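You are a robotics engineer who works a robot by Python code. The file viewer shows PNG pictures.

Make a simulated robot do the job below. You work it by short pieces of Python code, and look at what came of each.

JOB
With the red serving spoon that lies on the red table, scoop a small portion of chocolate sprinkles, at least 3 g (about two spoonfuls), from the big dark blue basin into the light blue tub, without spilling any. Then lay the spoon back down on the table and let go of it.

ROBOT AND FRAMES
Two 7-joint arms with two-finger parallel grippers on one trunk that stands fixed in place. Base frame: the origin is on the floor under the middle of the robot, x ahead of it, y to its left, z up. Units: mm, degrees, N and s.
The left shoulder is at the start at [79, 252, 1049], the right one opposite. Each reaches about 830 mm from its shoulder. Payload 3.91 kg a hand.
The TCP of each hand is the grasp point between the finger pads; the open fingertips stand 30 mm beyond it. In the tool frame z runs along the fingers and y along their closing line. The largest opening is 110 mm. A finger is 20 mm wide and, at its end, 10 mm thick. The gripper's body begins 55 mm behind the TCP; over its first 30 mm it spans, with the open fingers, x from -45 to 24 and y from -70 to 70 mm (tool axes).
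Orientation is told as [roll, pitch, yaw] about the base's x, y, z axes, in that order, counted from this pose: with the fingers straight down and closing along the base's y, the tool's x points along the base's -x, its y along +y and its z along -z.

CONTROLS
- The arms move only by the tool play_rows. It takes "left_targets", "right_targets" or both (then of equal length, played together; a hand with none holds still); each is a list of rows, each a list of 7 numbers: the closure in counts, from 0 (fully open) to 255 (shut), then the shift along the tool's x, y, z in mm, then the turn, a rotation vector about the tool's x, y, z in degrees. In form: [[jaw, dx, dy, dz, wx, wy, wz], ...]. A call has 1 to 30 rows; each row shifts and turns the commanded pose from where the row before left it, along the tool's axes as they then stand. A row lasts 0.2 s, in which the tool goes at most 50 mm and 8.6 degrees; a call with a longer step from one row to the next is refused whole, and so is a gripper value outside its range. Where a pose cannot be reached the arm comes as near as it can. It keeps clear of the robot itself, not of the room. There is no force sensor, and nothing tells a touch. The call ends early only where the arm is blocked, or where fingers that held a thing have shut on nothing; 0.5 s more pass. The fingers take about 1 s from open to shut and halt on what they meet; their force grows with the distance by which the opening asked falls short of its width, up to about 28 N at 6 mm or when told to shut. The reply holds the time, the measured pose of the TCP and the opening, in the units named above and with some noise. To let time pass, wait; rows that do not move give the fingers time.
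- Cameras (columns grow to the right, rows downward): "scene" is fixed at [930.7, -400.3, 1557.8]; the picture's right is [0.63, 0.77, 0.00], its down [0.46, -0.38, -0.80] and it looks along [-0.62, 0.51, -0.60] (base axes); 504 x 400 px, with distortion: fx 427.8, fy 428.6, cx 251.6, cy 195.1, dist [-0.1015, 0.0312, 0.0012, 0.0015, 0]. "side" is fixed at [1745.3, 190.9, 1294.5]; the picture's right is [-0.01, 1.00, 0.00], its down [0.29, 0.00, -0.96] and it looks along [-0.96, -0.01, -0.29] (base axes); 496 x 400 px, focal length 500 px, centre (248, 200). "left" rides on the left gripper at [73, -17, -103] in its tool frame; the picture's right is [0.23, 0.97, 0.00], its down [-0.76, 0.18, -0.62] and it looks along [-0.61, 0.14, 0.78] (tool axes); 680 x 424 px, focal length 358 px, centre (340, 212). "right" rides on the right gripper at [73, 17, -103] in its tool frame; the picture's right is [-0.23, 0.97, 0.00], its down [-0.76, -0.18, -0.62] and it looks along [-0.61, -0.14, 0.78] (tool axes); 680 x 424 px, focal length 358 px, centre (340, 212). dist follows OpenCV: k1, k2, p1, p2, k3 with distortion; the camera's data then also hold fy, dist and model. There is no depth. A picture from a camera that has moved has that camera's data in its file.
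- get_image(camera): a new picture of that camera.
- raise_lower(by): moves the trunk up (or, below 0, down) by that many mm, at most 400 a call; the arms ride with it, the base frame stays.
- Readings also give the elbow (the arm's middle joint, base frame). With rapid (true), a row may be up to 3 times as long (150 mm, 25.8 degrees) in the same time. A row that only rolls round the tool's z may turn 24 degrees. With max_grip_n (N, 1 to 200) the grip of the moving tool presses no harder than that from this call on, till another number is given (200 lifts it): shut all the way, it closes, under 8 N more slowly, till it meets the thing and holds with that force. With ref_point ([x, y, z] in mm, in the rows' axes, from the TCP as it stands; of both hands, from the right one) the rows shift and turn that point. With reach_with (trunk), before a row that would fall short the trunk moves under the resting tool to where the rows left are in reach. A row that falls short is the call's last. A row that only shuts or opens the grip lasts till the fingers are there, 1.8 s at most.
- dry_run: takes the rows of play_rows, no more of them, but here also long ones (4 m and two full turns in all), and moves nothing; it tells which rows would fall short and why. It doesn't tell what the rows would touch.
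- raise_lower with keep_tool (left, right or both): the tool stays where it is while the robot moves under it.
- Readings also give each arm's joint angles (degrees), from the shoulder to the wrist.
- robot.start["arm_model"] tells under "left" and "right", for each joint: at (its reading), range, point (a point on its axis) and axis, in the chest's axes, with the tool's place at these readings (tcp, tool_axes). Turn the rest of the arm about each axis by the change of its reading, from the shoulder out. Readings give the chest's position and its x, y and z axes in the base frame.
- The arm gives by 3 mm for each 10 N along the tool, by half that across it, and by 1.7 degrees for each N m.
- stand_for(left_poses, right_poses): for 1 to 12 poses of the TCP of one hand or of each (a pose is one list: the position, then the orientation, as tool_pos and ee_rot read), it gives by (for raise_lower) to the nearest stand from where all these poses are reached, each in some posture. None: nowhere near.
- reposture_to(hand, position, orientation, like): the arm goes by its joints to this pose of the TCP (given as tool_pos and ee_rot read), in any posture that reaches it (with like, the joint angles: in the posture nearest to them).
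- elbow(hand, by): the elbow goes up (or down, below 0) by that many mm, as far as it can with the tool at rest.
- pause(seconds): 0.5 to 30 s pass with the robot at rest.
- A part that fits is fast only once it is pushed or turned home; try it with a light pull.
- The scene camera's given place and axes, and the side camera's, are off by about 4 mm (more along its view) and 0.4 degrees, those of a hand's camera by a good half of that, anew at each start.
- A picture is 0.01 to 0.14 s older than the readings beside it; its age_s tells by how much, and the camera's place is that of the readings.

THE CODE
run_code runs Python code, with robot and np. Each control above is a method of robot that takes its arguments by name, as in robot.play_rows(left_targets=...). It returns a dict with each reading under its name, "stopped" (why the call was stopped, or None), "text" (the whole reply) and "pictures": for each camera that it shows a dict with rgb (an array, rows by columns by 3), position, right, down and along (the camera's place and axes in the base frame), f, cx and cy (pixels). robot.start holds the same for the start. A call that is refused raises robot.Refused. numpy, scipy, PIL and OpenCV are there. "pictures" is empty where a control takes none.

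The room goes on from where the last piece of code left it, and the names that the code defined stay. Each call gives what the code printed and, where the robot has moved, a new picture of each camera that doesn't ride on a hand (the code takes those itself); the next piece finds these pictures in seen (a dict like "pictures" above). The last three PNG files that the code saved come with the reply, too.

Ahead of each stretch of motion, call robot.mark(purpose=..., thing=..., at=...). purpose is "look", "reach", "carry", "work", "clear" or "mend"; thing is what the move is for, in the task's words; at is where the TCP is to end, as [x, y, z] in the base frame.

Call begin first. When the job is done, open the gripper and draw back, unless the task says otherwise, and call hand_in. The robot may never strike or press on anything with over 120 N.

Request:
begin()

```text
The code runs in /workdir/runs/start0.
time_s: 0.0
left_tool_pos: [383.7, 465.0, 992.7]
left_ee_rot: [0.0, 0.0, 0.1]
left_opening: 110.0
left_joint angles: [33.8, 99.6, 16.6, 114.7, 106.3, -101.4, 27.7]
left_elbow: [107.1, 579.3, 1114.2]
right_tool_pos: [441.4, -343.9, 1075.8]
right_ee_rot: [0.0, 0.0, -0.1]
right_opening: 110.0
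right_joint angles: [17.8, 132.9, 28.6, 106.3, -48.4, 85.3, -148.6]
right_elbow: [168.8, -485.1, 1269.0]
trunk travel left (down, up): [-311.0, 203.0]
chest position: [61.4, 0.9, 1060.1]
chest axes: [[0.8384, 0.0003, -0.545], [-0.0004, 1.0, 0.0], [0.545, 0.0002, 0.8384]]
at 0 s; pictures: scene, side
```

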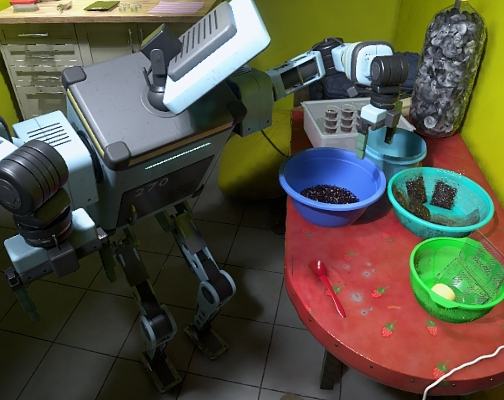

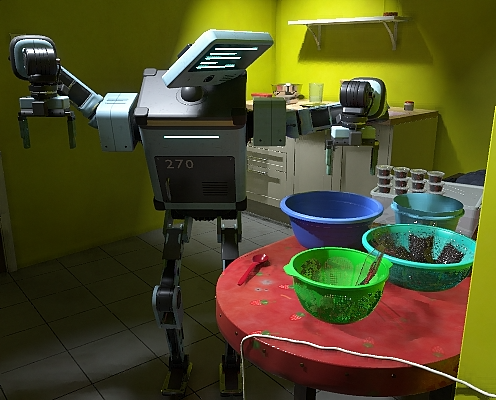

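```python
from PIL import Image
import cv2, json
print(robot.start.keys())
print(robot.start['arm_model'])
P={}
for c in ['scene','side','left','right']:
    r=robot.get_image(camera=c)
    P[c]=r['pictures'][c]
    print(c,{k:v for k,v in P[c].items() if k!='rgb'})
def sv(p,name,box=None,s=2):
    im=Image.fromarray(np.asarray(p['rgb']).astype(np.uint8))
    if box: im=im.crop(box)
    im=im.resize((int(im.width*s),int(im.height*s)),Image.BICUBIC)
    im.save(name)
sv(P['scene'],'a.png',(254,80,504,400),4)
sv(P['side'],'b.png',(196,140,496,380),4)
sv(P['left'],'c.png',None,2)
```

```text
dict_keys(['stopped', 'text', 'time_s', 'left_tool_pos', 'left_ee_rot', 'left_opening', 'left_joint angles', 'left_elbow', 'right_tool_pos', 'right_ee_rot', 'right_opening', 'right_joint angles', 'right_elbow', 'trunk travel left (down, up)', 'chest position', 'chest axes', 'pictures', 'arm_model'])
{'left': {'at': [33.82, 99.62, 16.62, 114.68, 106.29, -101.45, 27.73], 'range': [[-66.0, 170.0], [-23.0, 147.0], [-147.0, 147.0], [2.0, 144.0], [-164.0, 164.0], [-115.0, 115.0], [-172.0, 172.0]], 'point': [[20.0, 182.0, 0.0], [20.0, 252.0, 0.0], [10.7, 350.4, 13.9], [8.2, 578.7, 69.2], [74.6, 560.2, 145.5], [204.0, 465.2, 279.1], [234.0, 465.2, 233.0]], 'axis': [[0.0, -1.0, 0.0], [0.8308, 0.0, 0.5566], [0.093, -0.9859, -0.1388], [0.7635, 0.1601, -0.6257], [-0.6196, 0.4551, -0.6396], [-0.3892, -0.8857, -0.2532], [-0.5451, -0.0001, 0.8383]], 'slides': [False, False, False, False, False, False, False], 'tcp': [307.6, 465.2, 119.8], 'tool_axes': [[-0.8383, -0.0012, -0.5451], [-0.001, 1.0, -0.0005], [0.5451, 0.0001, -0.8383]]}, 'right': {'at': [17.77, 132.92, 28.65, 106.35, -48.44, 85.32, -148.59], 'range': [[-66.0, 170.0], [-23.0, 147.0], [-147.0, 147.0], [2.0, 144.0], [-164.0, 164.0], [-115.0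, 115.0], [-172.0, 172.0]], 'point': [[20.0, -182.0, 0.0], [20.0, -252.0, 0.0], [-0.7, -325.1, 64.7], [-27.3, -485.9, 233.9], [47.4, -453.2, 296.5], [205.6, -344.7, 379.0], [235.6, -344.7, 332.9]], 'axis': [[0.0, -1.0, 0.0], [-0.9523, 0.0, -0.3052], [-0.2078, -0.7323, 0.6485], [-0.6526, 0.5976, 0.4658], [0.7576, 0.5194, 0.3952], [-0.4373, 0.8535, -0.2834], [0.5448, 0.0006, -0.8386]], 'slides': [False, False, False, False, False, False, False], 'tcp': [309.1, -344.6, 219.7], 'tool_axes': [[-0.8386, 0.0001, -0.5448], [-0.0003, 1.0, 0.0006], [0.5448, 0.0006, -0.8386]]}}
scene {'position': array([ 930.7, -400.3, 1557.8]), 'right': array([0.6346, 0.7728, 0.    ]), 'down': array([ 0.4644, -0.3813, -0.7993]), 'along': array([-0.6178,  0.5073, -0.6009]), 'f': 427.8, 'cx': 251.6, 'cy': 195.1, 'fy': 428.6, 'dist': array([-0.1015,  0.0312,  0.0012,  0.0015,  0.    ]), 'model': 'radial', 'age_s': 0.094}
side {'position': array([1745.3,  190.9, 1294.5]), 'right': array([-0.0101,  0.9999,  0.    ]), 'down': array([ 0.2882,  0.0029, -0.9576]), 'along': array([-0.9575, -0.0096, -0.2883]), 'f': 499.9, 'cx': 248.0, 'cy': 200.0, 'age_s': 0.103}
left {'position': array([ 313.1,  449. , 1095.8]), 'right': array([-2.288e-01,  9.735e-01,  1.000e-04]), 'down': array([0.761 , 0.1788, 0.6236]), 'along': array([ 0.6071,  0.1428, -0.7817]), 'f': 358.3, 'cx': 340.0, 'cy': 212.0, 'age_s': 0.087}
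right {'position': array([ 367.7, -326.8, 1179.4]), 'right': array([0.2265, 0.974 , 0.0015]), 'down': array([ 0.7626, -0.1783,  0.6218]), 'along': array([ 0.6058, -0.1397, -0.7832]), 'f': 358.3, 'cx': 340.0, 'cy': 212.0, 'age_s': 0.078}
at 0 s; pictures: a.png, b.png, c.png
```

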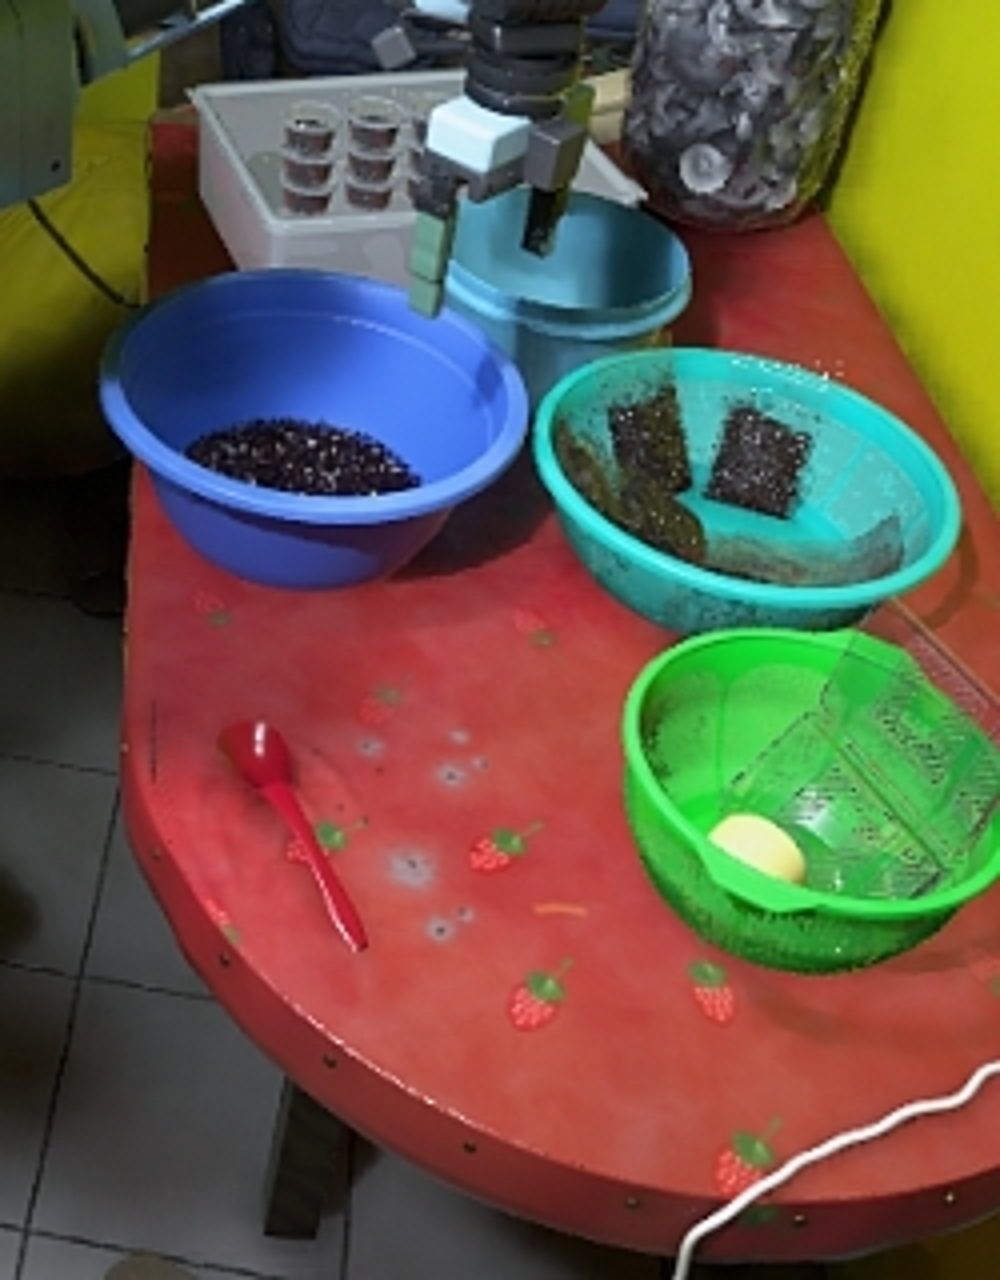

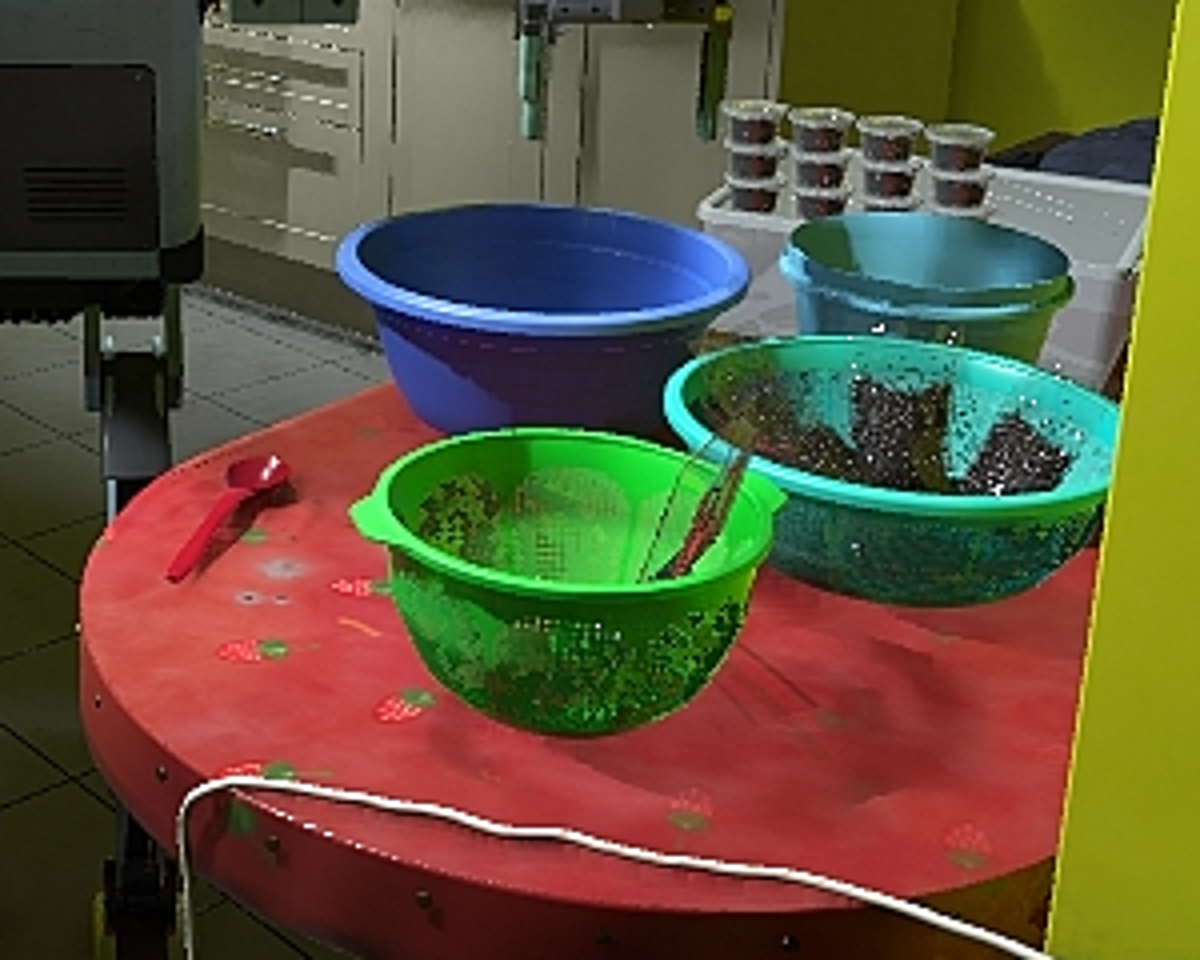

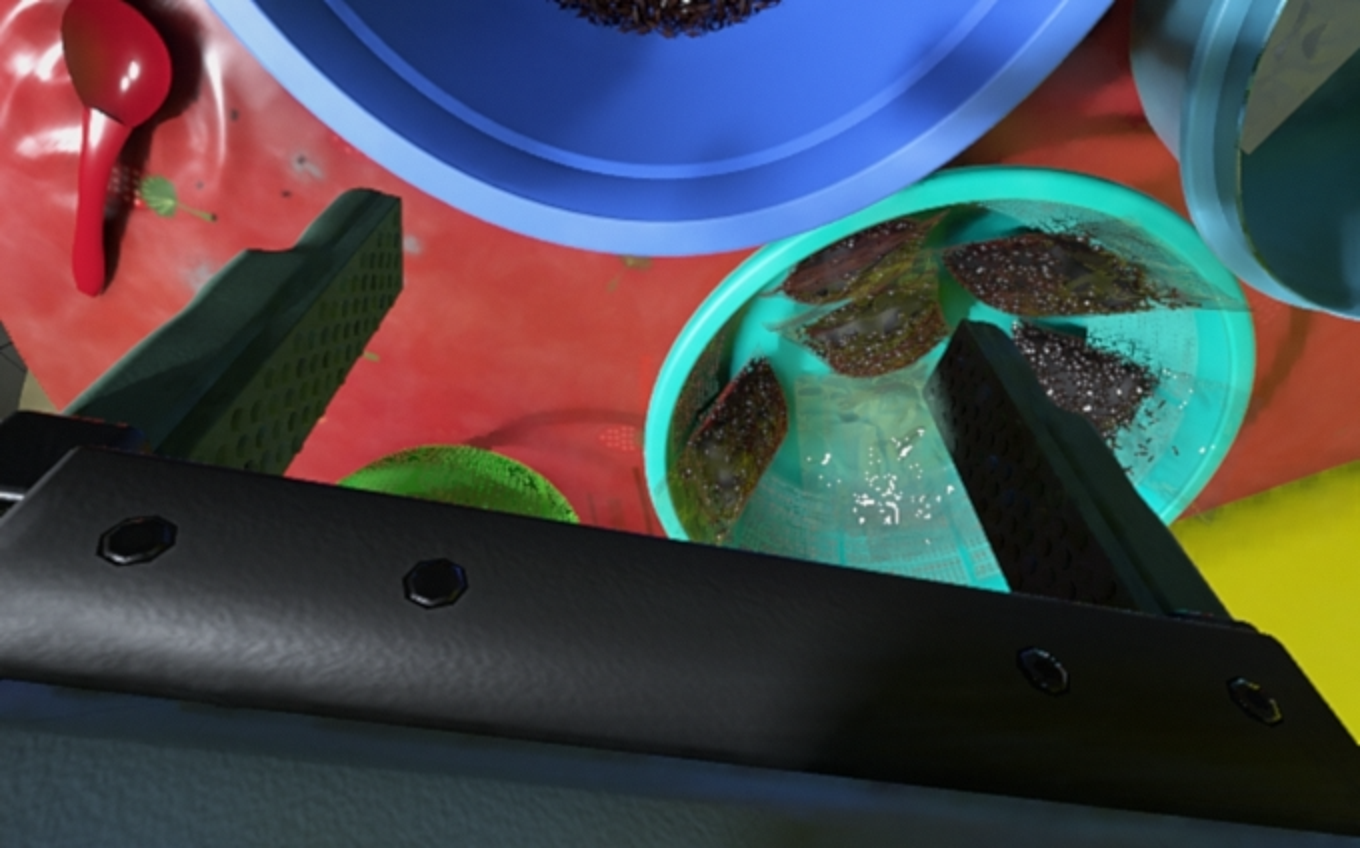

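```python
from scipy.spatial.transform import Rotation as Rot
from scipy.optimize import least_squares
np.set_printoptions(precision=2,suppress=True)
def cam(p):
    R=np.array([p['right'],p['down'],p['along']],float)
    K=np.array([[p['f'],0,p['cx']],[0,p.get('fy',p['f']),p['cy']],[0,0,1.]])
    return R,np.array(p['position'],float),K,np.array(p.get('dist',np.zeros(5)),float)
def ray(p,uv):
    R,c,K,d=cam(p)
    x=cv2.undistortPoints(np.array([[uv]],float),K,d)[0,0]
    v=R.T@np.array([x[0],x[1],1.]); return c,v/np.linalg.norm(v)
def proj(p,X):
    R,c,K,d=cam(p)
    X=np.atleast_2d(np.array(X,float)); Y=(X-c)@R.T
    return cv2.projectPoints(Y,np.zeros(3),np.zeros(3),K,d)[0][:,0]
def tri(*obs):
    A=np.zeros((3,3));b=np.zeros(3)
    for p,uv in obs:
        c,v=ray(p,uv);M=np.eye(3)-np.outer(v,v);A+=M;b+=M@c
    X=np.linalg.solve(A,b)
    X=least_squares(lambda X:np.concatenate([proj(p,X)[0]-np.array(uv) for p,uv in obs]),X).x
    return X,[np.round(proj(p,X)[0]-np.array(uv),1) for p,uv in obs]
def onz(p,uv,z):
    c,v=ray(p,uv);return c+v*(z-c[2])/v[2]
S=lambda x,y:(P['scene'],(254+x/4-.5,80+y/4-.5))
D=lambda x,y:(P['side'],(196+x/4-.5,140+y/4-.5))
L=lambda x,y:(P['left'],(x/2-.5,y/2-.5))
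print('handle end',tri(S(360,948),D(174,580),L(92,294)))
print('neck',tri(S(275,787),D(238,492),L(110,118)))
print('bowl',tri(S(255,753),D(257,472),L(117,60)))
print('leaf',tri(S(331,836),D(254,537),L(157,195)))
print('spot',tri(S(412,866),D(281,569)))
print('spot2',tri(S(440,930),D(248,598)))
print('spot3',tri(S(371,747),L(303,162)))
print('straw',tri(S(490,855),D(352,586)))
print('straw2',tri(S(530,1010),D(240,651)))
print('straw3',tri(S(714,1002),D(397,710)))
sv(P['right'],'c.png',None,2)
sv(P['left'],'a.png',(0,0,140,170),7)
sv(P['side'],'b.png',(226,244,286,294),16)
```

```text
handle end (array([585.34, 162.32, 723.96]), [array([-0.6,  2.2]), array([ 2.4, -1.4]), array([-0.3, -0.1])])
neck (array([472.11, 205.43, 736.01]), [array([-1.1,  2.6]), array([ 2.9, -1.7]), array([-0.2,  0. ])])
bowl (array([443.15, 216.55, 738.19]), [array([-1.2,  2. ]), array([ 2. , -1.5]), array([-0.1,  0.1])])
leaf (array([514.4 , 211.68, 723.35]), [array([-1.7,  2.2]), array([ 1.4, -2.2]), array([0.3, 0.3])])
spot (array([566.14, 230.71, 725.13]), [array([-1.1,  2.9]), array([ 2.2, -2.3])])
spot2 (array([607.58, 208.07, 724.  ]), [array([-0.9,  2.4]), array([ 1.9, -1.9])])
spot3 (array([476.52, 290.82, 728.77]), [array([-2.1, -0.1]), array([0.3, 0.6])])
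straw (array([592.26, 274.54, 725.88]), [array([-1. ,  2.8]), array([ 2.1, -2.2])])
straw2 (array([678.  , 202.69, 724.68]), [array([-0.9,  2.5]), array([ 2. , -1.9])])
straw3 (array([744.79, 289.74, 723.79]), [array([-0.9,  2.5]), array([ 1.8, -1.8])])
at 0 s; pictures: c.png, a.png, b.png
```

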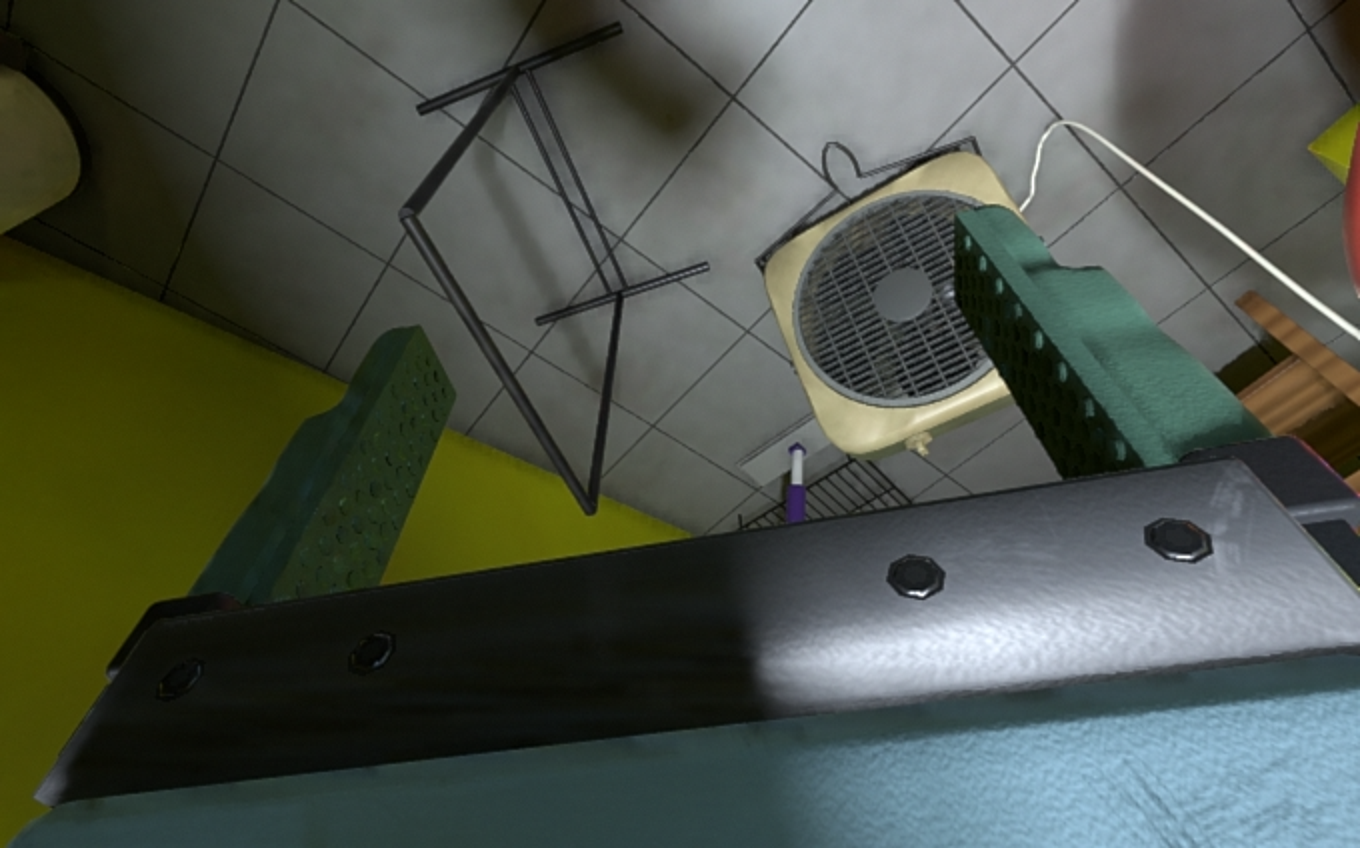

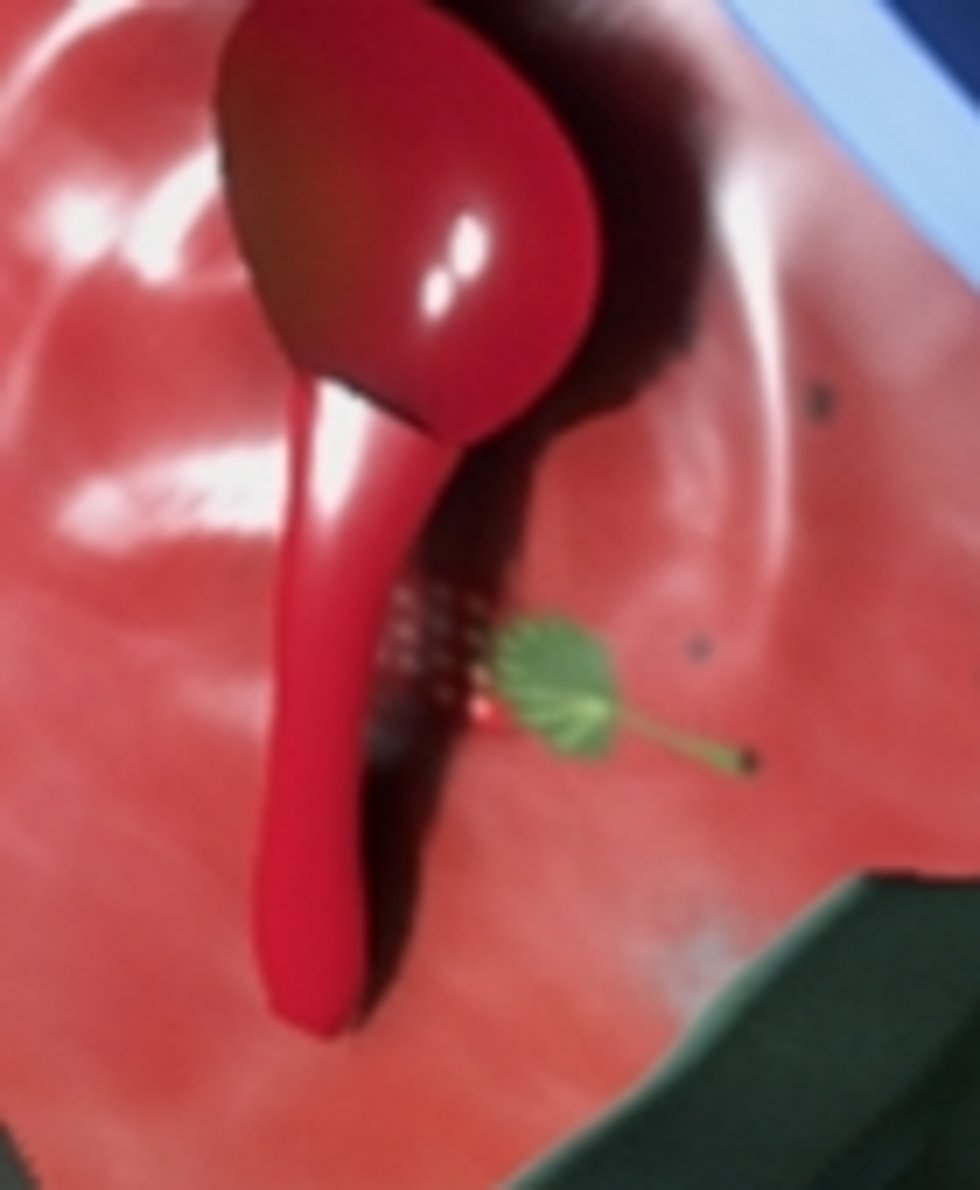

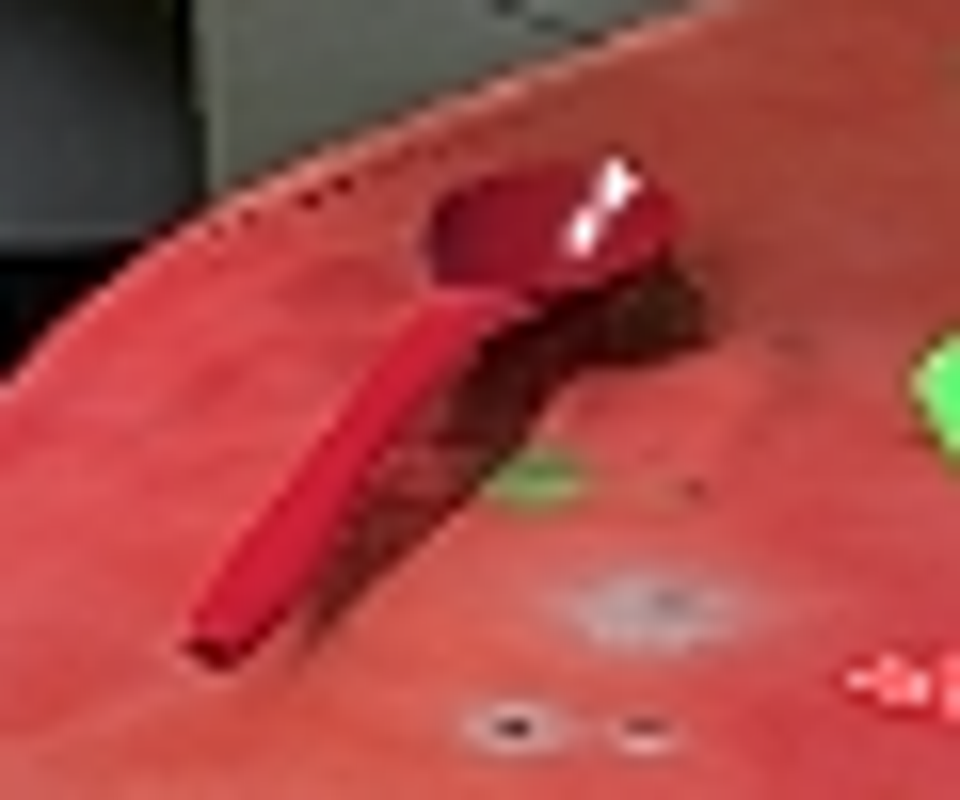

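```python
def avg(c,n=6):
    ps=[robot.get_image(camera=c)['pictures'][c] for i in range(n)]
    p=dict(ps[0]); p['rgb']=np.mean([np.asarray(q['rgb'],float) for q in ps],0)
    for k in ['position','right','down','along']: p[k]=np.mean([q[k] for q in ps],0)
    return p
for c in ['scene','side','left']: P[c]=avg(c)
P0=dict(P)
sv(P['scene'],'a.png',(270,110,440,240),8)
sv(P['side'],'b.png',(270,160,480,270),7)
sv(P['scene'],'c.png',(296,246,376,326),12)
```

```text
at 0 s; pictures: a.png, b.png, c.png
```

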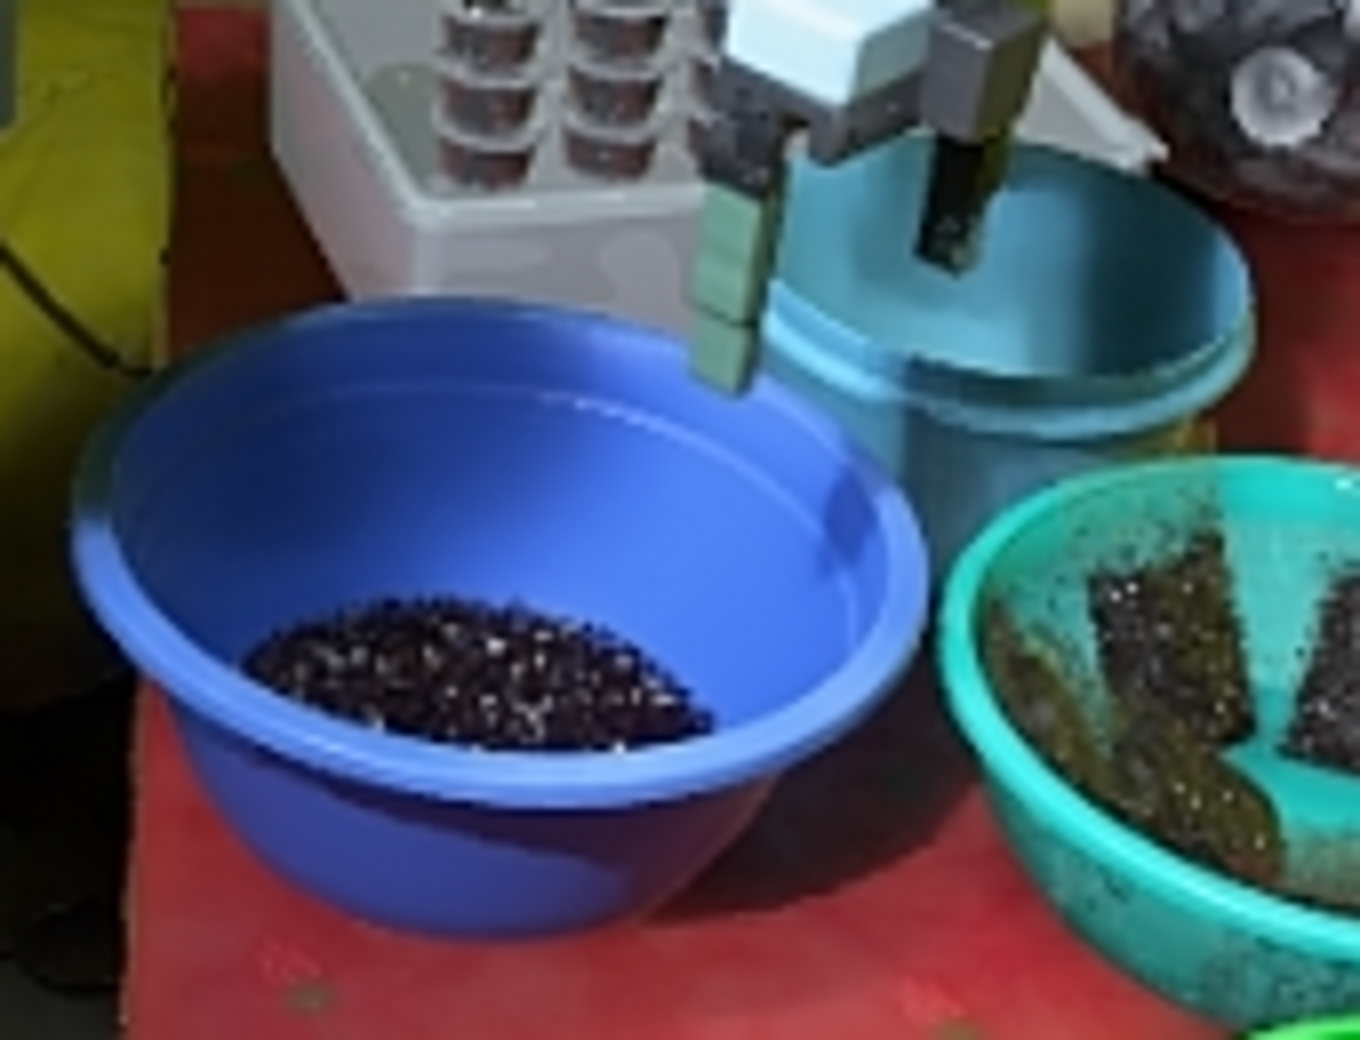

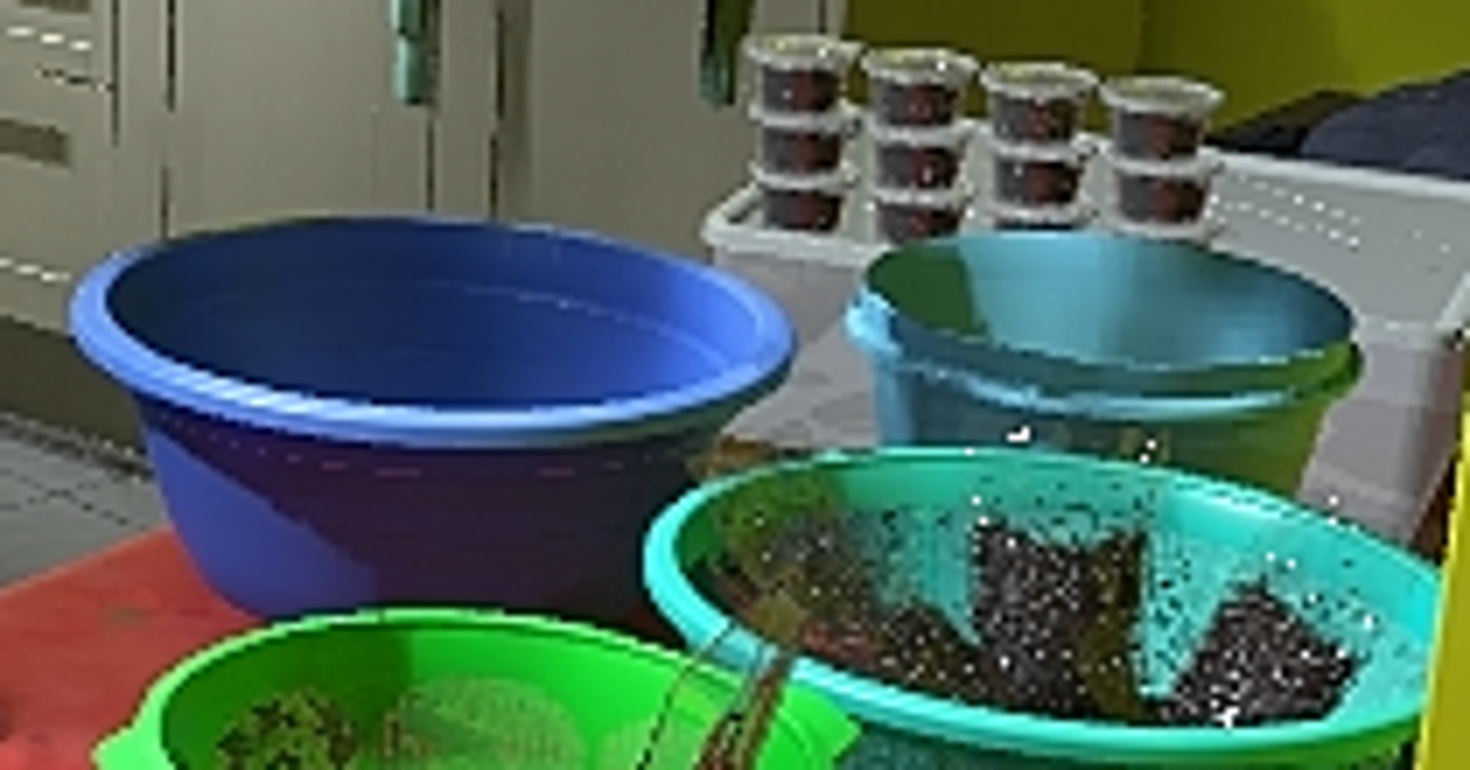

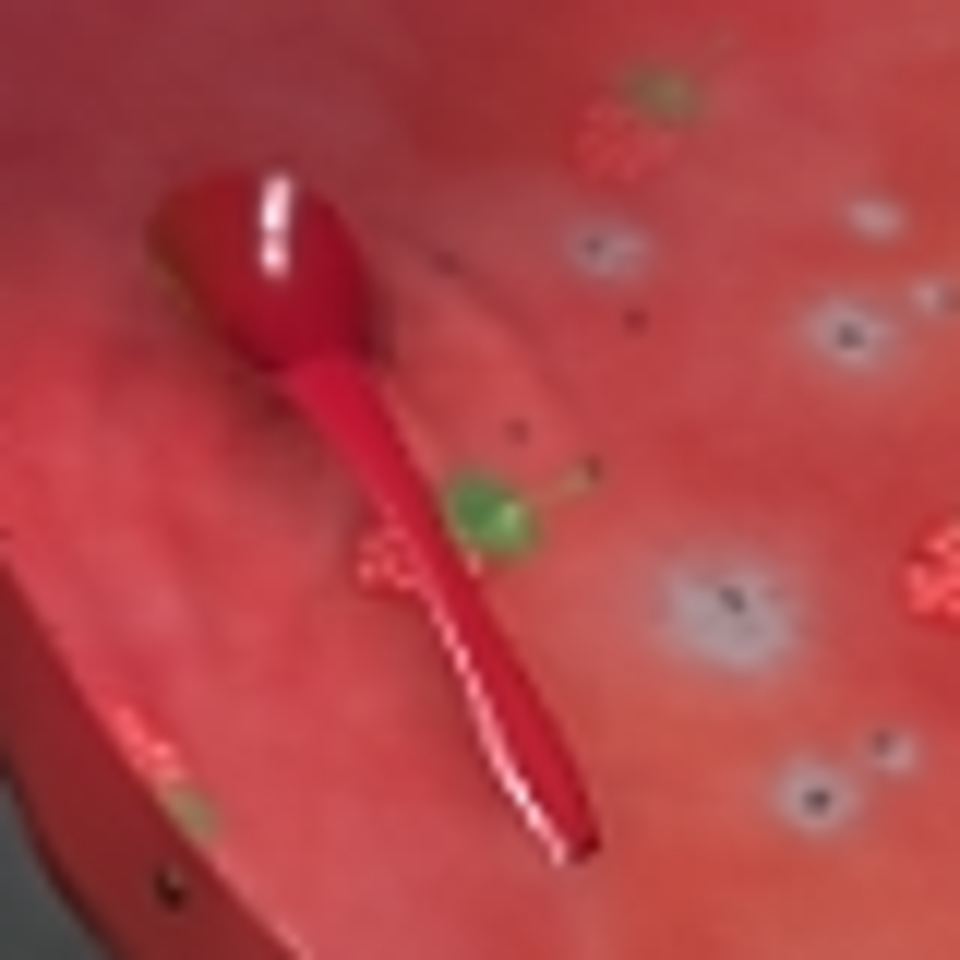

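```python
def mk(c,x0,y0,s): return lambda x,y:(c,np.array([x0+x/s-.5,y0+y/s-.5]))
s4=mk('scene',254,80,4);d4=mk('side',196,140,4);l2=mk('left',0,0,2);l7=mk('left',0,0,7);d16=mk('side',226,244,16)
s8=mk('scene',270,110,8);d7=mk('side',270,160,7);s12=mk('scene',296,246,12)
tablepts=[[s12(490,513),d16(537,480),l7(557,685)],
[s12(592,467),d16(693,490),l7(748,761)],
[s12(517,431),l7(697,648)],
[s12(446,262),d16(785,342),l7(820,402)],
[s12(733,600),d16(665,603)],
[s12(817,798),d16(515,727)],
[s12(884,743),d16(648,727)],
[s12(597,245),l2(302,160)],
[s12(634,319),l2(287,194)],
[s4(490,855),d4(352,586)],[s4(530,1010),d4(240,651)],[s4(714,1002),d4(397,710)],[s4(560,909),d4(360,627)],
[s8(310,995),d7(130,615)],[s4(542,638),l2(636,262)]]
free={'hend':[s12(580,853),d16(210,648),l7(318,1030)],'neck':[s12(316,362),d16(483,294),l7(378,403)]}
known=[([383.7,465-60,962.7],[s8(722,385),d7(412,102)]),([383.7,465+60,962.7],[s8(945,262),d7(716,104)])]
circ={'b_in':[s8(*q) for q in [(112,500),(135,580),(200,655),(300,710),(420,745),(560,755),(700,738),(810,690),(875,620),(890,560),(860,480)]]+[d7(*q) for q in [(105,303),(150,350),(250,385),(400,406),(550,405),(680,385),(755,335),(720,285),(600,240),(400,222),(250,235),(150,262)]]+[l2(*q) for q in [(258,0),(330,82),(430,158),(550,208),(670,222),(800,203),(920,148),(1000,82),(1070,0)]],
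'b_out':[s8(*q) for q in [(72,530),(100,620),(200,715),(350,785),(550,812),(750,775),(880,690),(930,580),(890,465),(600,312),(440,295),(280,322),(150,390)]]+[d7(*q) for q in [(68,315),(797,340),(200,412),(450,447),(700,418)]]+[l2(*q) for q in [(208,0),(300,105),(420,192),(550,245),(670,256),(900,188),(1020,104),(1112,0)]],
'b_step':[s8(*q) for q in [(300,395),(420,385),(560,400),(680,435),(790,510),(850,590)]]+[d7(*q) for q in [(460,287),(570,303),(660,328),(720,360)]]+[l2(*q) for q in [(335,0),(420,88),(540,150),(660,172),(780,153),(900,90),(990,0)]],
't_rim':[s8(*q) for q in [(780,275),(850,325),(950,362),(1060,377),(1160,365),(1230,330),(1250,290),(1210,220),(1130,172),(1030,143),(900,137)]]+[d7(*q) for q in [(862,283),(900,318),(1000,350),(1150,368),(1280,360),(1355,328),(1310,285),(1200,247),(1050,232),(930,240)]]+[l2(*q) for q in [(1287,0),(1255,70),(1238,150),(1246,230),(1290,285),(1345,312)]],
'pile':[s8(*q) for q in [(245,665),(290,630),(350,608),(430,598),(520,606),(600,630),(670,672),(715,720)]]+[l2(*q) for q in [(555,2),(600,24),(670,35),(730,25),(778,2)]],
'teal':[s4(*q) for q in [(535,430),(560,380),(680,348),(850,395),(940,470),(962,520),(920,580),(800,605),(650,565),(560,490)]]+[d4(*q) for q in [(665,405),(720,355),(870,336),(1030,358),(1000,515),(850,505),(720,465)]]+[l2(*q) for q in [(645,450),(690,320),(1000,167),(1150,200),(1255,370),(1210,480)]],
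'green':[s4(*q) for q in [(622,720),(660,660),(770,628),(870,912),(960,895),(640,790)]]+[d4(*q) for q in [(385,470),(450,436),(540,427),(640,438),(760,555),(620,595),(480,583),(410,555)]]}
c0={'b_in':[330,430,850,140],'b_out':[330,430,850,150],'b_step':[330,430,820,130],'t_rim':[330,700,850,100],'pile':[330,430,760,90],'teal':[560,600,820,150],'green':[760,380,830,100]}
cams=['scene','side','left']
def adj(p,x):
    q=dict(p);R=Rot.from_rotvec(np.radians(x[3:])).as_matrix()
    q['position']=np.array(p['position'])+x[:3]
    for k in ['right','down','along']: q[k]=R@np.array(p[k])
    return q
def unpack(x):
    C={c:adj(P0[c],x[6*i:6*i+6]) for i,c in enumerate(cams)};i=18
    zt=x[i];i+=1
    T=x[i:i+2*len(tablepts)].reshape(-1,2);i+=2*len(tablepts)
    F={k:x[i+3*j:i+3*j+3] for j,k in enumerate(free)};i+=3*len(free)
    Q={k:x[i+4*j:i+4*j+4] for j,k in enumerate(circ)}
    return C,zt,T,F,Q
th=np.linspace(0,2*np.pi,181)
def cpts(q): return np.c_[q[0]+q[3]*np.cos(th),q[1]+q[3]*np.sin(th),np.full_like(th,q[2])]
def pd(poly,uv):
    a=poly[:-1];d=poly[1:]-a;t=np.clip(((uv-a)*d).sum(1)/((d*d).sum(1)+1e-12),0,1);e=uv-a-t[:,None]*d;n=np.linalg.norm(e,axis=1);j=n.argmin()
    return n[j]*np.sign(d[j,0]*e[j,1]-d[j,1]*e[j,0])
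def res(x):
    C,zt,T,F,Q=unpack(x);r=[]
    for i,s in enumerate([1,1,.55]): r+=list(x[6*i:6*i+3]/(3*s))+list(x[6*i+3:6*i+6]/(.3*s))
    for t,o in zip(T,tablepts):
        for c,uv in o: r+=list((proj(C[c],[*t,zt])[0]-uv)/.4)
    for k in free:
        for c,uv in free[k]: r+=list((proj(C[c],F[k])[0]-uv)/.6)
    for X,o in known:
        for c,uv in o: r+=list((proj(C[c],X)[0]-uv)/.7)
    for k in circ:
        pp={c:proj(C[c],cpts(Q[k])) for c in cams}
        for c,uv in circ[k]: r.append(pd(pp[c],uv)/(3 if k in('teal','green','b_out','pile') else .8))
    return np.array(r)
x0=np.r_[np.zeros(18),724,np.concatenate([onz(P0[o[0][0]],o[0][1],724)[:2] for o in tablepts]),585,162,726,472,205,738,np.concatenate([c0[k] for k in circ])]
sol=least_squares(res,x0,loss='soft_l1');C,zt,T,F,Q=unpack(sol.x)
print(sol.x[:18].reshape(3,6),zt,F,Q,np.sqrt(np.mean(sol.fun**2)),T,sep='\n')
```

```text
[[-1.25  1.46 -1.1  -0.59 -0.18  0.05]
 [ 2.01 -0.71  0.08 -0.02  0.1  -0.12]
 [-0.4  -2.06 -1.55 -0.06  0.02  0.05]]
720.2885239009411
{'hend': array([586.17, 158.47, 721.5 ]), 'neck': array([470.79, 202.16, 733.91])}
{'b_in': array([278.61, 433.15, 845.07, 142.02]), 'b_out': array([279.11, 431.44, 837.9 , 158.08]), 'b_step': array([276.8 , 431.6 , 814.18, 135.72]), 't_rim': array([287.73, 724.44, 853.41,  99.81]), 'pile': array([280.59, 432.6 , 737.79,  97.43]), 'teal': array([524.18, 632.32, 810.82, 151.68]), 'green': array([716.19, 382.32, 833.24, 110.28])}
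0.5940440399035741
[[514.94 209.17]
 [520.93 235.44]
 [503.91 230.8 ]
 [462.11 254.15]
 [563.61 230.37]
 [607.17 205.01]
 [607.22 225.95]
 [477.85 284.76]
 [498.33 275.32]
 [590.75 272.08]
 [677.13 199.55]
 [744.41 286.63]
 [644.87 272.61]
 [327.68 299.96]
 [493.81 463.17]]
at 0 s; pictures: none, as the robot has not moved
```

```python
from scipy.spatial.transform import Slerp
R0=np.diag([-1.,1,-1])
def rpy2R(e): return Rot.from_euler('xyz',e,degrees=True).as_matrix()@R0
def R2rpy(R): return Rot.from_matrix(R@R0).as_euler('xyz',degrees=True)
def RH(psi,lam,roll=0):
    p,l=np.radians([psi,lam]);f=np.array([np.cos(p),np.sin(p),0]);ez=np.array([0,0,1.])
    z=f*np.sin(l)-ez*np.cos(l);x=f*np.cos(l)+ez*np.sin(l)
    return Rot.from_rotvec(f*np.radians(roll)).as_matrix()@np.c_[x,np.cross(z,x),z]
def rows(start,poses,jaw):
    p,R=start;out=[]
    for i,(q,Q_) in enumerate(poses):
        j=jaw[i] if hasattr(jaw,'__len__') else jaw
        out.append([float(j),*map(float,R.T@(np.array(q)-p)),*map(float,Rot.from_matrix(R.T@Q_).as_rotvec(degrees=True))]);p,R=np.array(q,float),Q_
    return out
cur=(np.array(robot.start['left_tool_pos'],float),rpy2R(robot.start['left_ee_rot']))
def fw(psi): return np.array([np.cos(np.radians(psi)),np.sin(np.radians(psi)),0])
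B=np.array([279,432,0.]);TU=np.array([288,724,0.]);ez=np.array([0,0,1.])
for psi in [159,135,110]:
    f=fw(psi)
    ps=[([550,172,860],RH(159,30)),([555,170,753],RH(159,30)),([555,170,900],RH(159,30)),
        (B-130*f+930*ez,RH(psi,10)),(B-115*f+850*ez,RH(psi,-15)),(B-50*f+800*ez,RH(psi,10)),(B-60*f+810*ez,RH(psi,30)),(B-60*f+900*ez,RH(psi,30)),
        (TU-120*f+900*ez,RH(psi,30)),(TU-30*f+930*ez,RH(psi,-40))]
    r=robot.dry_run(left_targets=rows(cur,ps,0));print(psi,r['text'],'\n')
```

```text
159 left hand would fall short: row 1, 2, 3, 4 (row 1: joint 2 at its end (1 is at the shoulder); short by 63.0 mm and 7.0 degrees; another posture of the arm reaches the last pose; with reach_with the robot looks for a place from which the rows are in reach) 

135 left hand would fall short: row 1, 2, 3, 4 (row 1: joint 2 at its end (1 is at the shoulder); short by 63.0 mm and 7.0 degrees; another posture of the arm reaches the last pose; with reach_with the robot looks for a place from which the rows are in reach) 

110 left hand would fall short: row 1, 2, 3, 4, 5, 6 (row 1: joint 2 at its end (1 is at the shoulder); short by 63.0 mm and 7.0 degrees; another posture of the arm reaches the last pose; with reach_with the robot looks for a place from which the rows are in reach)
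at 0 s; pictures: scene, side
```

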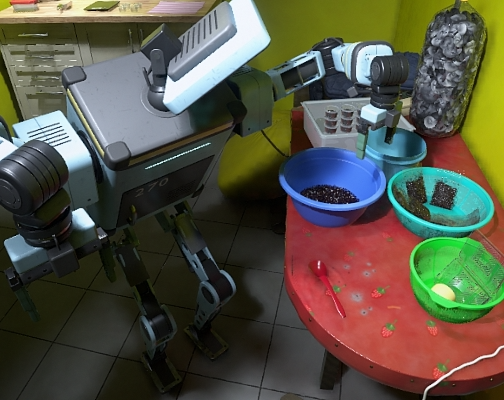

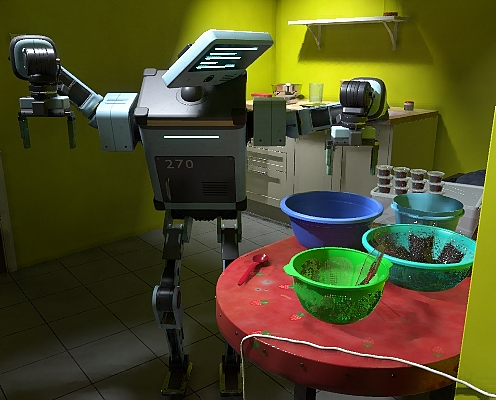

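```python
AM=robot.start['arm_model']['left']
q0=np.array(AM['at']);LIM=np.array(AM['range']);PT=np.array(AM['point']);AX=np.array(AM['axis']);AX/=np.linalg.norm(AX,axis=1)[:,None]
CH=(np.array(robot.start['chest position']),np.array(robot.start['chest axes']).T)
def rod(a,t):
    K=np.array([[0,-a[2],a[1]],[a[2],0,-a[0]],[-a[1],a[0],0]]);return np.eye(3)+np.sin(t)*K+(1-np.cos(t))*K@K
def fk(q,ch=None):
    ch=ch or CH
    R=ch[1].copy();t=ch[0].copy();pts=[]
    for i in range(7):
        pts.append(R@PT[i]+t);Ri=rod(AX[i],np.radians(q[i]-q0[i]));t=t+R@(PT[i]-Ri@PT[i]);R=R@Ri
    return R@np.array(AM['tcp'])+t,R@np.array(AM['tool_axes']).T,pts
print(fk(q0))
def ik(p,R,qs,ch=None,m=2):
    def r(q):
        a,b,_=fk(q,ch)
        mar=np.minimum(q-LIM[:,0],LIM[:,1]-q)
        return np.r_[a-p,3*Rot.from_matrix(b.T@R).as_rotvec(degrees=True),.003*(q-qs),.03*np.clip(20-mar,0,None)]
    s=least_squares(r,np.clip(qs,LIM[:,0]+m+.1,LIM[:,1]-m-.1),bounds=(LIM[:,0]+m,LIM[:,1]-m))
    return s.x,np.linalg.norm(s.fun[:6])
for lam in [0,15,20,25,30]:
    q=q0
    for p in [(450,330,930),(520,230,860),(540,175,800),(545,173,752)]:
        q,e=ik(np.array(p),RH(159,lam),q);print(lam,p,q.round(),round(e,1),fk(q)[2][3].round())
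```

```text
(array([384.4 , 466.22, 992.9 ]), array([[-1., -0.,  0.],
       [-0.,  1.,  0.],
       [-0.,  0., -1.]]), [array([  78.1 ,  182.91, 1049.2 ]), array([  78.07,  252.91, 1049.2 ]), array([  77.81,  351.31, 1065.92]), array([ 105.76,  579.62, 1113.65]), array([ 203.02,  561.15, 1141.43]), array([ 384.36,  466.22, 1182.92]), array([ 384.38,  466.22, 1127.92])])
0 (450, 330, 930) [ -2. 126.  33. 117. 113. -72.  23.] 0.0 [ 217.  514. 1205.]
0 (520, 230, 860) [-46. 135.  76. 104.  96. -82.  36.] 0.0 [ 329.  469. 1090.]
0 (540, 175, 800) [-53. 145.  74.  96.  92. -76.  40.] 0.0 [ 367.  420. 1062.]
0 (545, 173, 752) [-64. 145.  82.  93.  83. -77.  39.] 2.7 [ 365.  420. 1009.]
15 (450, 330, 930) [-16. 128.  48. 108. 117. -90.  22.] 0.0 [ 260.  501. 1179.]
15 (520, 230, 860) [-48. 142.  76.  92. 105. -94.  31.] 0.0 [ 356.  435. 1085.]
15 (540, 175, 800) [-64. 145.  90.  90.  92. -92.  35.] 23.5 [ 366.  419. 1014.]
15 (545, 173, 752) [-64. 145.  82.  89.  92. -83.  33.] 31.4 [ 365.  420. 1010.]
20 (450, 330, 930) [-21. 129.  52. 104. 117. -95.  22.] 0.0 [ 274.  496. 1168.]
20 (520, 230, 860) [-48. 145.  74.  87. 108. -97.  29.] 0.0 [ 364.  421. 1088.]
20 (540, 175, 800) [-64. 145.  90.  89.  95. -94.  34.] 33.2 [ 366.  419. 1014.]
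20 (545, 173, 752) [-64. 145.  82.  88.  94. -85.  32.] 41.3 [ 365.  420. 1010.]
25 (450, 330, 930) [-22. 132.  50. 101. 120. -98.  21.] 0.0 [ 286.  483. 1174.]
25 (520, 230, 860) [ -59.  145.   90.   84.  101. -110.   30.] 4.5 [ 368.  419. 1041.]
25 (540, 175, 800) [-64. 145.  89.  88.  97. -96.  33.] 43.0 [ 366.  419. 1013.]
25 (545, 173, 752) [-64. 145.  82.  87.  97. -87.  31.] 51.2 [ 365.  420. 1010.]
30 (450, 330, 930) [ -22.  136.   48.   98.  123. -101.   19.] 0.0 [ 298.  470. 1177.]
30 (520, 230, 860) [ -59.  145.   90.   83.  103. -112.   30.] 14.3 [ 368.  419. 1038.]
30 (540, 175, 800) [-64. 145.  89.  87.  99. -98.  33.] 52.9 [ 366.  419. 1013.]
30 (545, 173, 752) [-64. 145.  82.  86.  99. -89.  31.] 61.3 [ 365.  420. 1010.]
at 0 s; pictures: none, as the robot has not moved
```

```python
qn=np.array([100,40,-70,90,90,-90,30.])
for lam in [15,20,25,30,35]:
    q=qn
    for p in [(450,330,930),(520,190,860),(540,175,800),(550,172,748)]:
        q,e=ik(np.array(p),RH(159,lam),q);print(lam,p,q.round(),round(e,1),fk(q)[2][3].round())
for psi in [159,135,110]:
    f=fw(psi);q=qn
    ps=[([555,170,753],RH(159,30)),([520,250,900],RH(159,30)),
        (B-130*f+930*ez,RH(psi,10)),(B-115*f+850*ez,RH(psi,-15)),(B-50*f+800*ez,RH(psi,10)),(B-60*f+810*ez,RH(psi,30)),(B-60*f+900*ez,RH(psi,30)),
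        (TU-120*f+900*ez,RH(psi,30)),(TU-30*f+930*ez,RH(psi,-40))]
    for p,R in ps:
        q,e=ik(np.array(p),R,q);print(psi,np.round(p),q.round(),round(e,1),fk(q)[2][3].round(),fk(q)[2][5].round())
```

```text
15 (450, 330, 930) [ 151.   57. -115.  108.  111.  -98.   26.] 0.0 [ 265.  516. 1134.]
15 (520, 190, 860) [ 138.   31. -112.   90.  111.  -88.   33.] 0.0 [ 371.  401. 1114.]
15 (540, 175, 800) [ 131.   26. -114.   83.  108.  -84.   31.] 0.0 [ 388.  374. 1080.]
15 (550, 172, 748) [ 125.   23. -116.   76.  106.  -80.   28.] 0.0 [ 395.  358. 1049.]
20 (450, 330, 930) [ 152.   53. -118.  104.  114. -100.   25.] 0.0 [ 276.  505. 1144.]
20 (520, 190, 860) [ 138.   28. -115.   86.  116.  -91.   30.] 0.0 [ 377.  385. 1118.]
20 (540, 175, 800) [ 131.   23. -117.   77.  113.  -87.   27.] 0.0 [ 394.  357. 1082.]
20 (550, 172, 748) [ 126.   19. -118.   71.  111.  -83.   25.] 0.0 [ 401.  339. 1049.]
25 (450, 330, 930) [ 154.   50. -123.  101.  117. -102.   23.] 0.0 [ 287.  491. 1154.]
25 (520, 190, 860) [ 139.   25. -119.   81.  120.  -94.   27.] 0.0 [ 384.  368. 1121.]
25 (540, 175, 800) [ 132.   19. -120.   72.  118.  -90.   24.] 0.0 [ 400.  338. 1082.]
25 (550, 172, 748) [ 125.   16. -121.   65.  116.  -87.   21.] 0.0 [ 406.  319. 1048.]
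30 (450, 330, 930) [ 155.   46. -127.   98.  121. -103.   21.] 0.0 [ 298.  476. 1164.]
30 (520, 190, 860) [ 141.   20. -125.   76.  127.  -95.   23.] 0.0 [ 389.  345. 1130.]
30 (540, 175, 800) [ 133.   15. -126.   67.  125.  -92.   20.] 0.0 [ 404.  314. 1087.]
30 (550, 172, 748) [ 126.   11. -127.   58.  123.  -90.   17.] 0.0 [ 410.  294. 1048.]
35 (450, 330, 930) [ 154.   43. -129.   95.  123. -106.   20.] 0.0 [ 309.  464. 1167.]
35 (520, 190, 860) [ 140.   17. -129.   72.  131.  -99.   20.] 0.0 [ 394.  326. 1129.]
35 (540, 175, 800) [ 131.   11. -128.   60.  128.  -97.   17.] 0.0 [ 408.  296. 1079.]
35 (550, 172, 748) [ 124.    8. -128.   51.  125.  -96.   13.] 0.0 [ 411.  275. 1035.]
159 [555 170 753] [ 121.   13. -114.   56.  113.  -97.   19.] 0.0 [ 408.  303. 1025.] [644. 136. 918.]
159 [520 250 900] [ 147.   27. -128.   79.  127.  -98.   18.] 0.0 [ 366.  383. 1158.] [ 609.  216. 1065.]
159 [400. 385. 930.] [ 152.   73. -111.  119.  104. -102.   23.] 0.0 [ 189.  564. 1099.] [ 431.  374. 1117.]
159 [386. 391. 850.] [ 148.   94. -117.  134.   82.  -75.   21.] 0.0 [  89.  587. 1039.] [ 340.  408. 1034.]
159 [326. 414. 800.] [ 142.   89. -122.  131.   85.  -89.   21.] 0.0 [ 115.  585. 1045.] [356. 402. 987.]
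159 [335. 410. 810.] [ 144.   72. -128.  120.   99.  -99.   24.] 0.0 [ 200.  563. 1076.] [424. 376. 975.]
159 [335. 410. 900.] [ 155.   74. -124.  121.  108. -111.   24.] 0.0 [ 183.  567. 1096.] [ 424.  376. 1065.]
159 [400. 681. 900.] [ 152.   73. -129.   66.   86. -109.  -33.] 0.0 [ 193.  564. 1092.] [ 489.  647. 1065.]
159 [316. 713. 930.] [150. 116. -96.  83. 108. -83. -53.] 0.0 [-25. 566. 992.] [ 202.  757. 1076.]
135 [555 170 753] [ 121.   13. -114.   56.  113.  -97.   19.] 0.0 [ 408.  303. 1025.] [644. 136. 918.]
135 [520 250 900] [ 147.   27. -128.   79.  127.  -98.   18.] 0.0 [ 366.  383. 1158.] [ 609.  216. 1065.]
135 [371. 340. 930.] [ 152.   71. -109.  129.  105. -100.   12.] 0.0 [ 202.  558. 1107.] [ 394.  317. 1117.]
135 [360. 351. 850.] [ 146.   93. -116.  139.   87.  -74.    1.] 0.0 [  92.  587. 1041.] [ 326.  385. 1034.]
135 [314. 397. 800.] [ 141.   88. -122.  137.   81.  -90.    5.] 0.0 [ 120.  584. 1046.] [338. 373. 987.]
135 [321. 390. 810.] [ 144.   69. -129.  130.   90. -100.   14.] 0.0 [ 216.  555. 1081.] [389. 322. 975.]
135 [321. 390. 900.] [ 156.   71. -124.  131.  102. -111.   12.] 0.0 [ 196.  560. 1107.] [ 389.  322. 1065.]
135 [373. 639. 900.] [ 157.   85. -124.   93.   73. -113.  -41.] 0.0 [ 132.  582. 1065.] [ 440.  572. 1065.]
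135 [309. 703. 930.] [149. 109. -97.  71. 116. -97. -77.] 0.0 [   8.  577. 1011.] [ 223.  789. 1076.]
110 [555 170 753] [ 121.   13. -114.   56.  113.  -97.   19.] 0.0 [ 408.  303. 1025.] [644. 136. 918.]
110 [520 250 900] [ 147.   27. -128.   79.  127.  -98.   18.] 0.0 [ 366.  383. 1158.] [ 609.  216. 1065.]
110 [323. 310. 930.] [ 152.   71. -106.  142.  105. -100.   -0.] 0.0 [ 202.  557. 1109.] [ 335.  279. 1117.]
110 [318. 324. 850.] [ 135.   94. -106.  142.   95.  -75.  -23.] 8.9 [  88.  587. 1043.] [ 313.  376. 1033.]
110 [296. 385. 800.] [ 123.   89. -105.  142.   77.  -91.  -16.] 5.4 [ 114.  585. 1041.] [315. 357. 986.]
110 [300. 376. 810.] [ 142.   69. -129.  142.   79. -101.    3.] 0.0 [ 219.  554. 1078.] [332. 286. 975.]
110 [300. 376. 900.] [ 155.   71. -122.  142.   96. -112.   -2.] 6.4 [ 199.  559. 1107.] [ 341.  288. 1064.]
110 [329. 611. 900.] [ 69. 103. -42. 116.  74. -99. -53.] 0.0 [  62.  581. 1109.] [ 362.  522. 1065.]
110 [298. 696. 930.] [  73.  105.  -56.   59.  145.  -99. -113.] 0.0 [  52.  581. 1106.] [ 256.  811. 1076.]
at 0 s; pictures: none, as the robot has not moved
```

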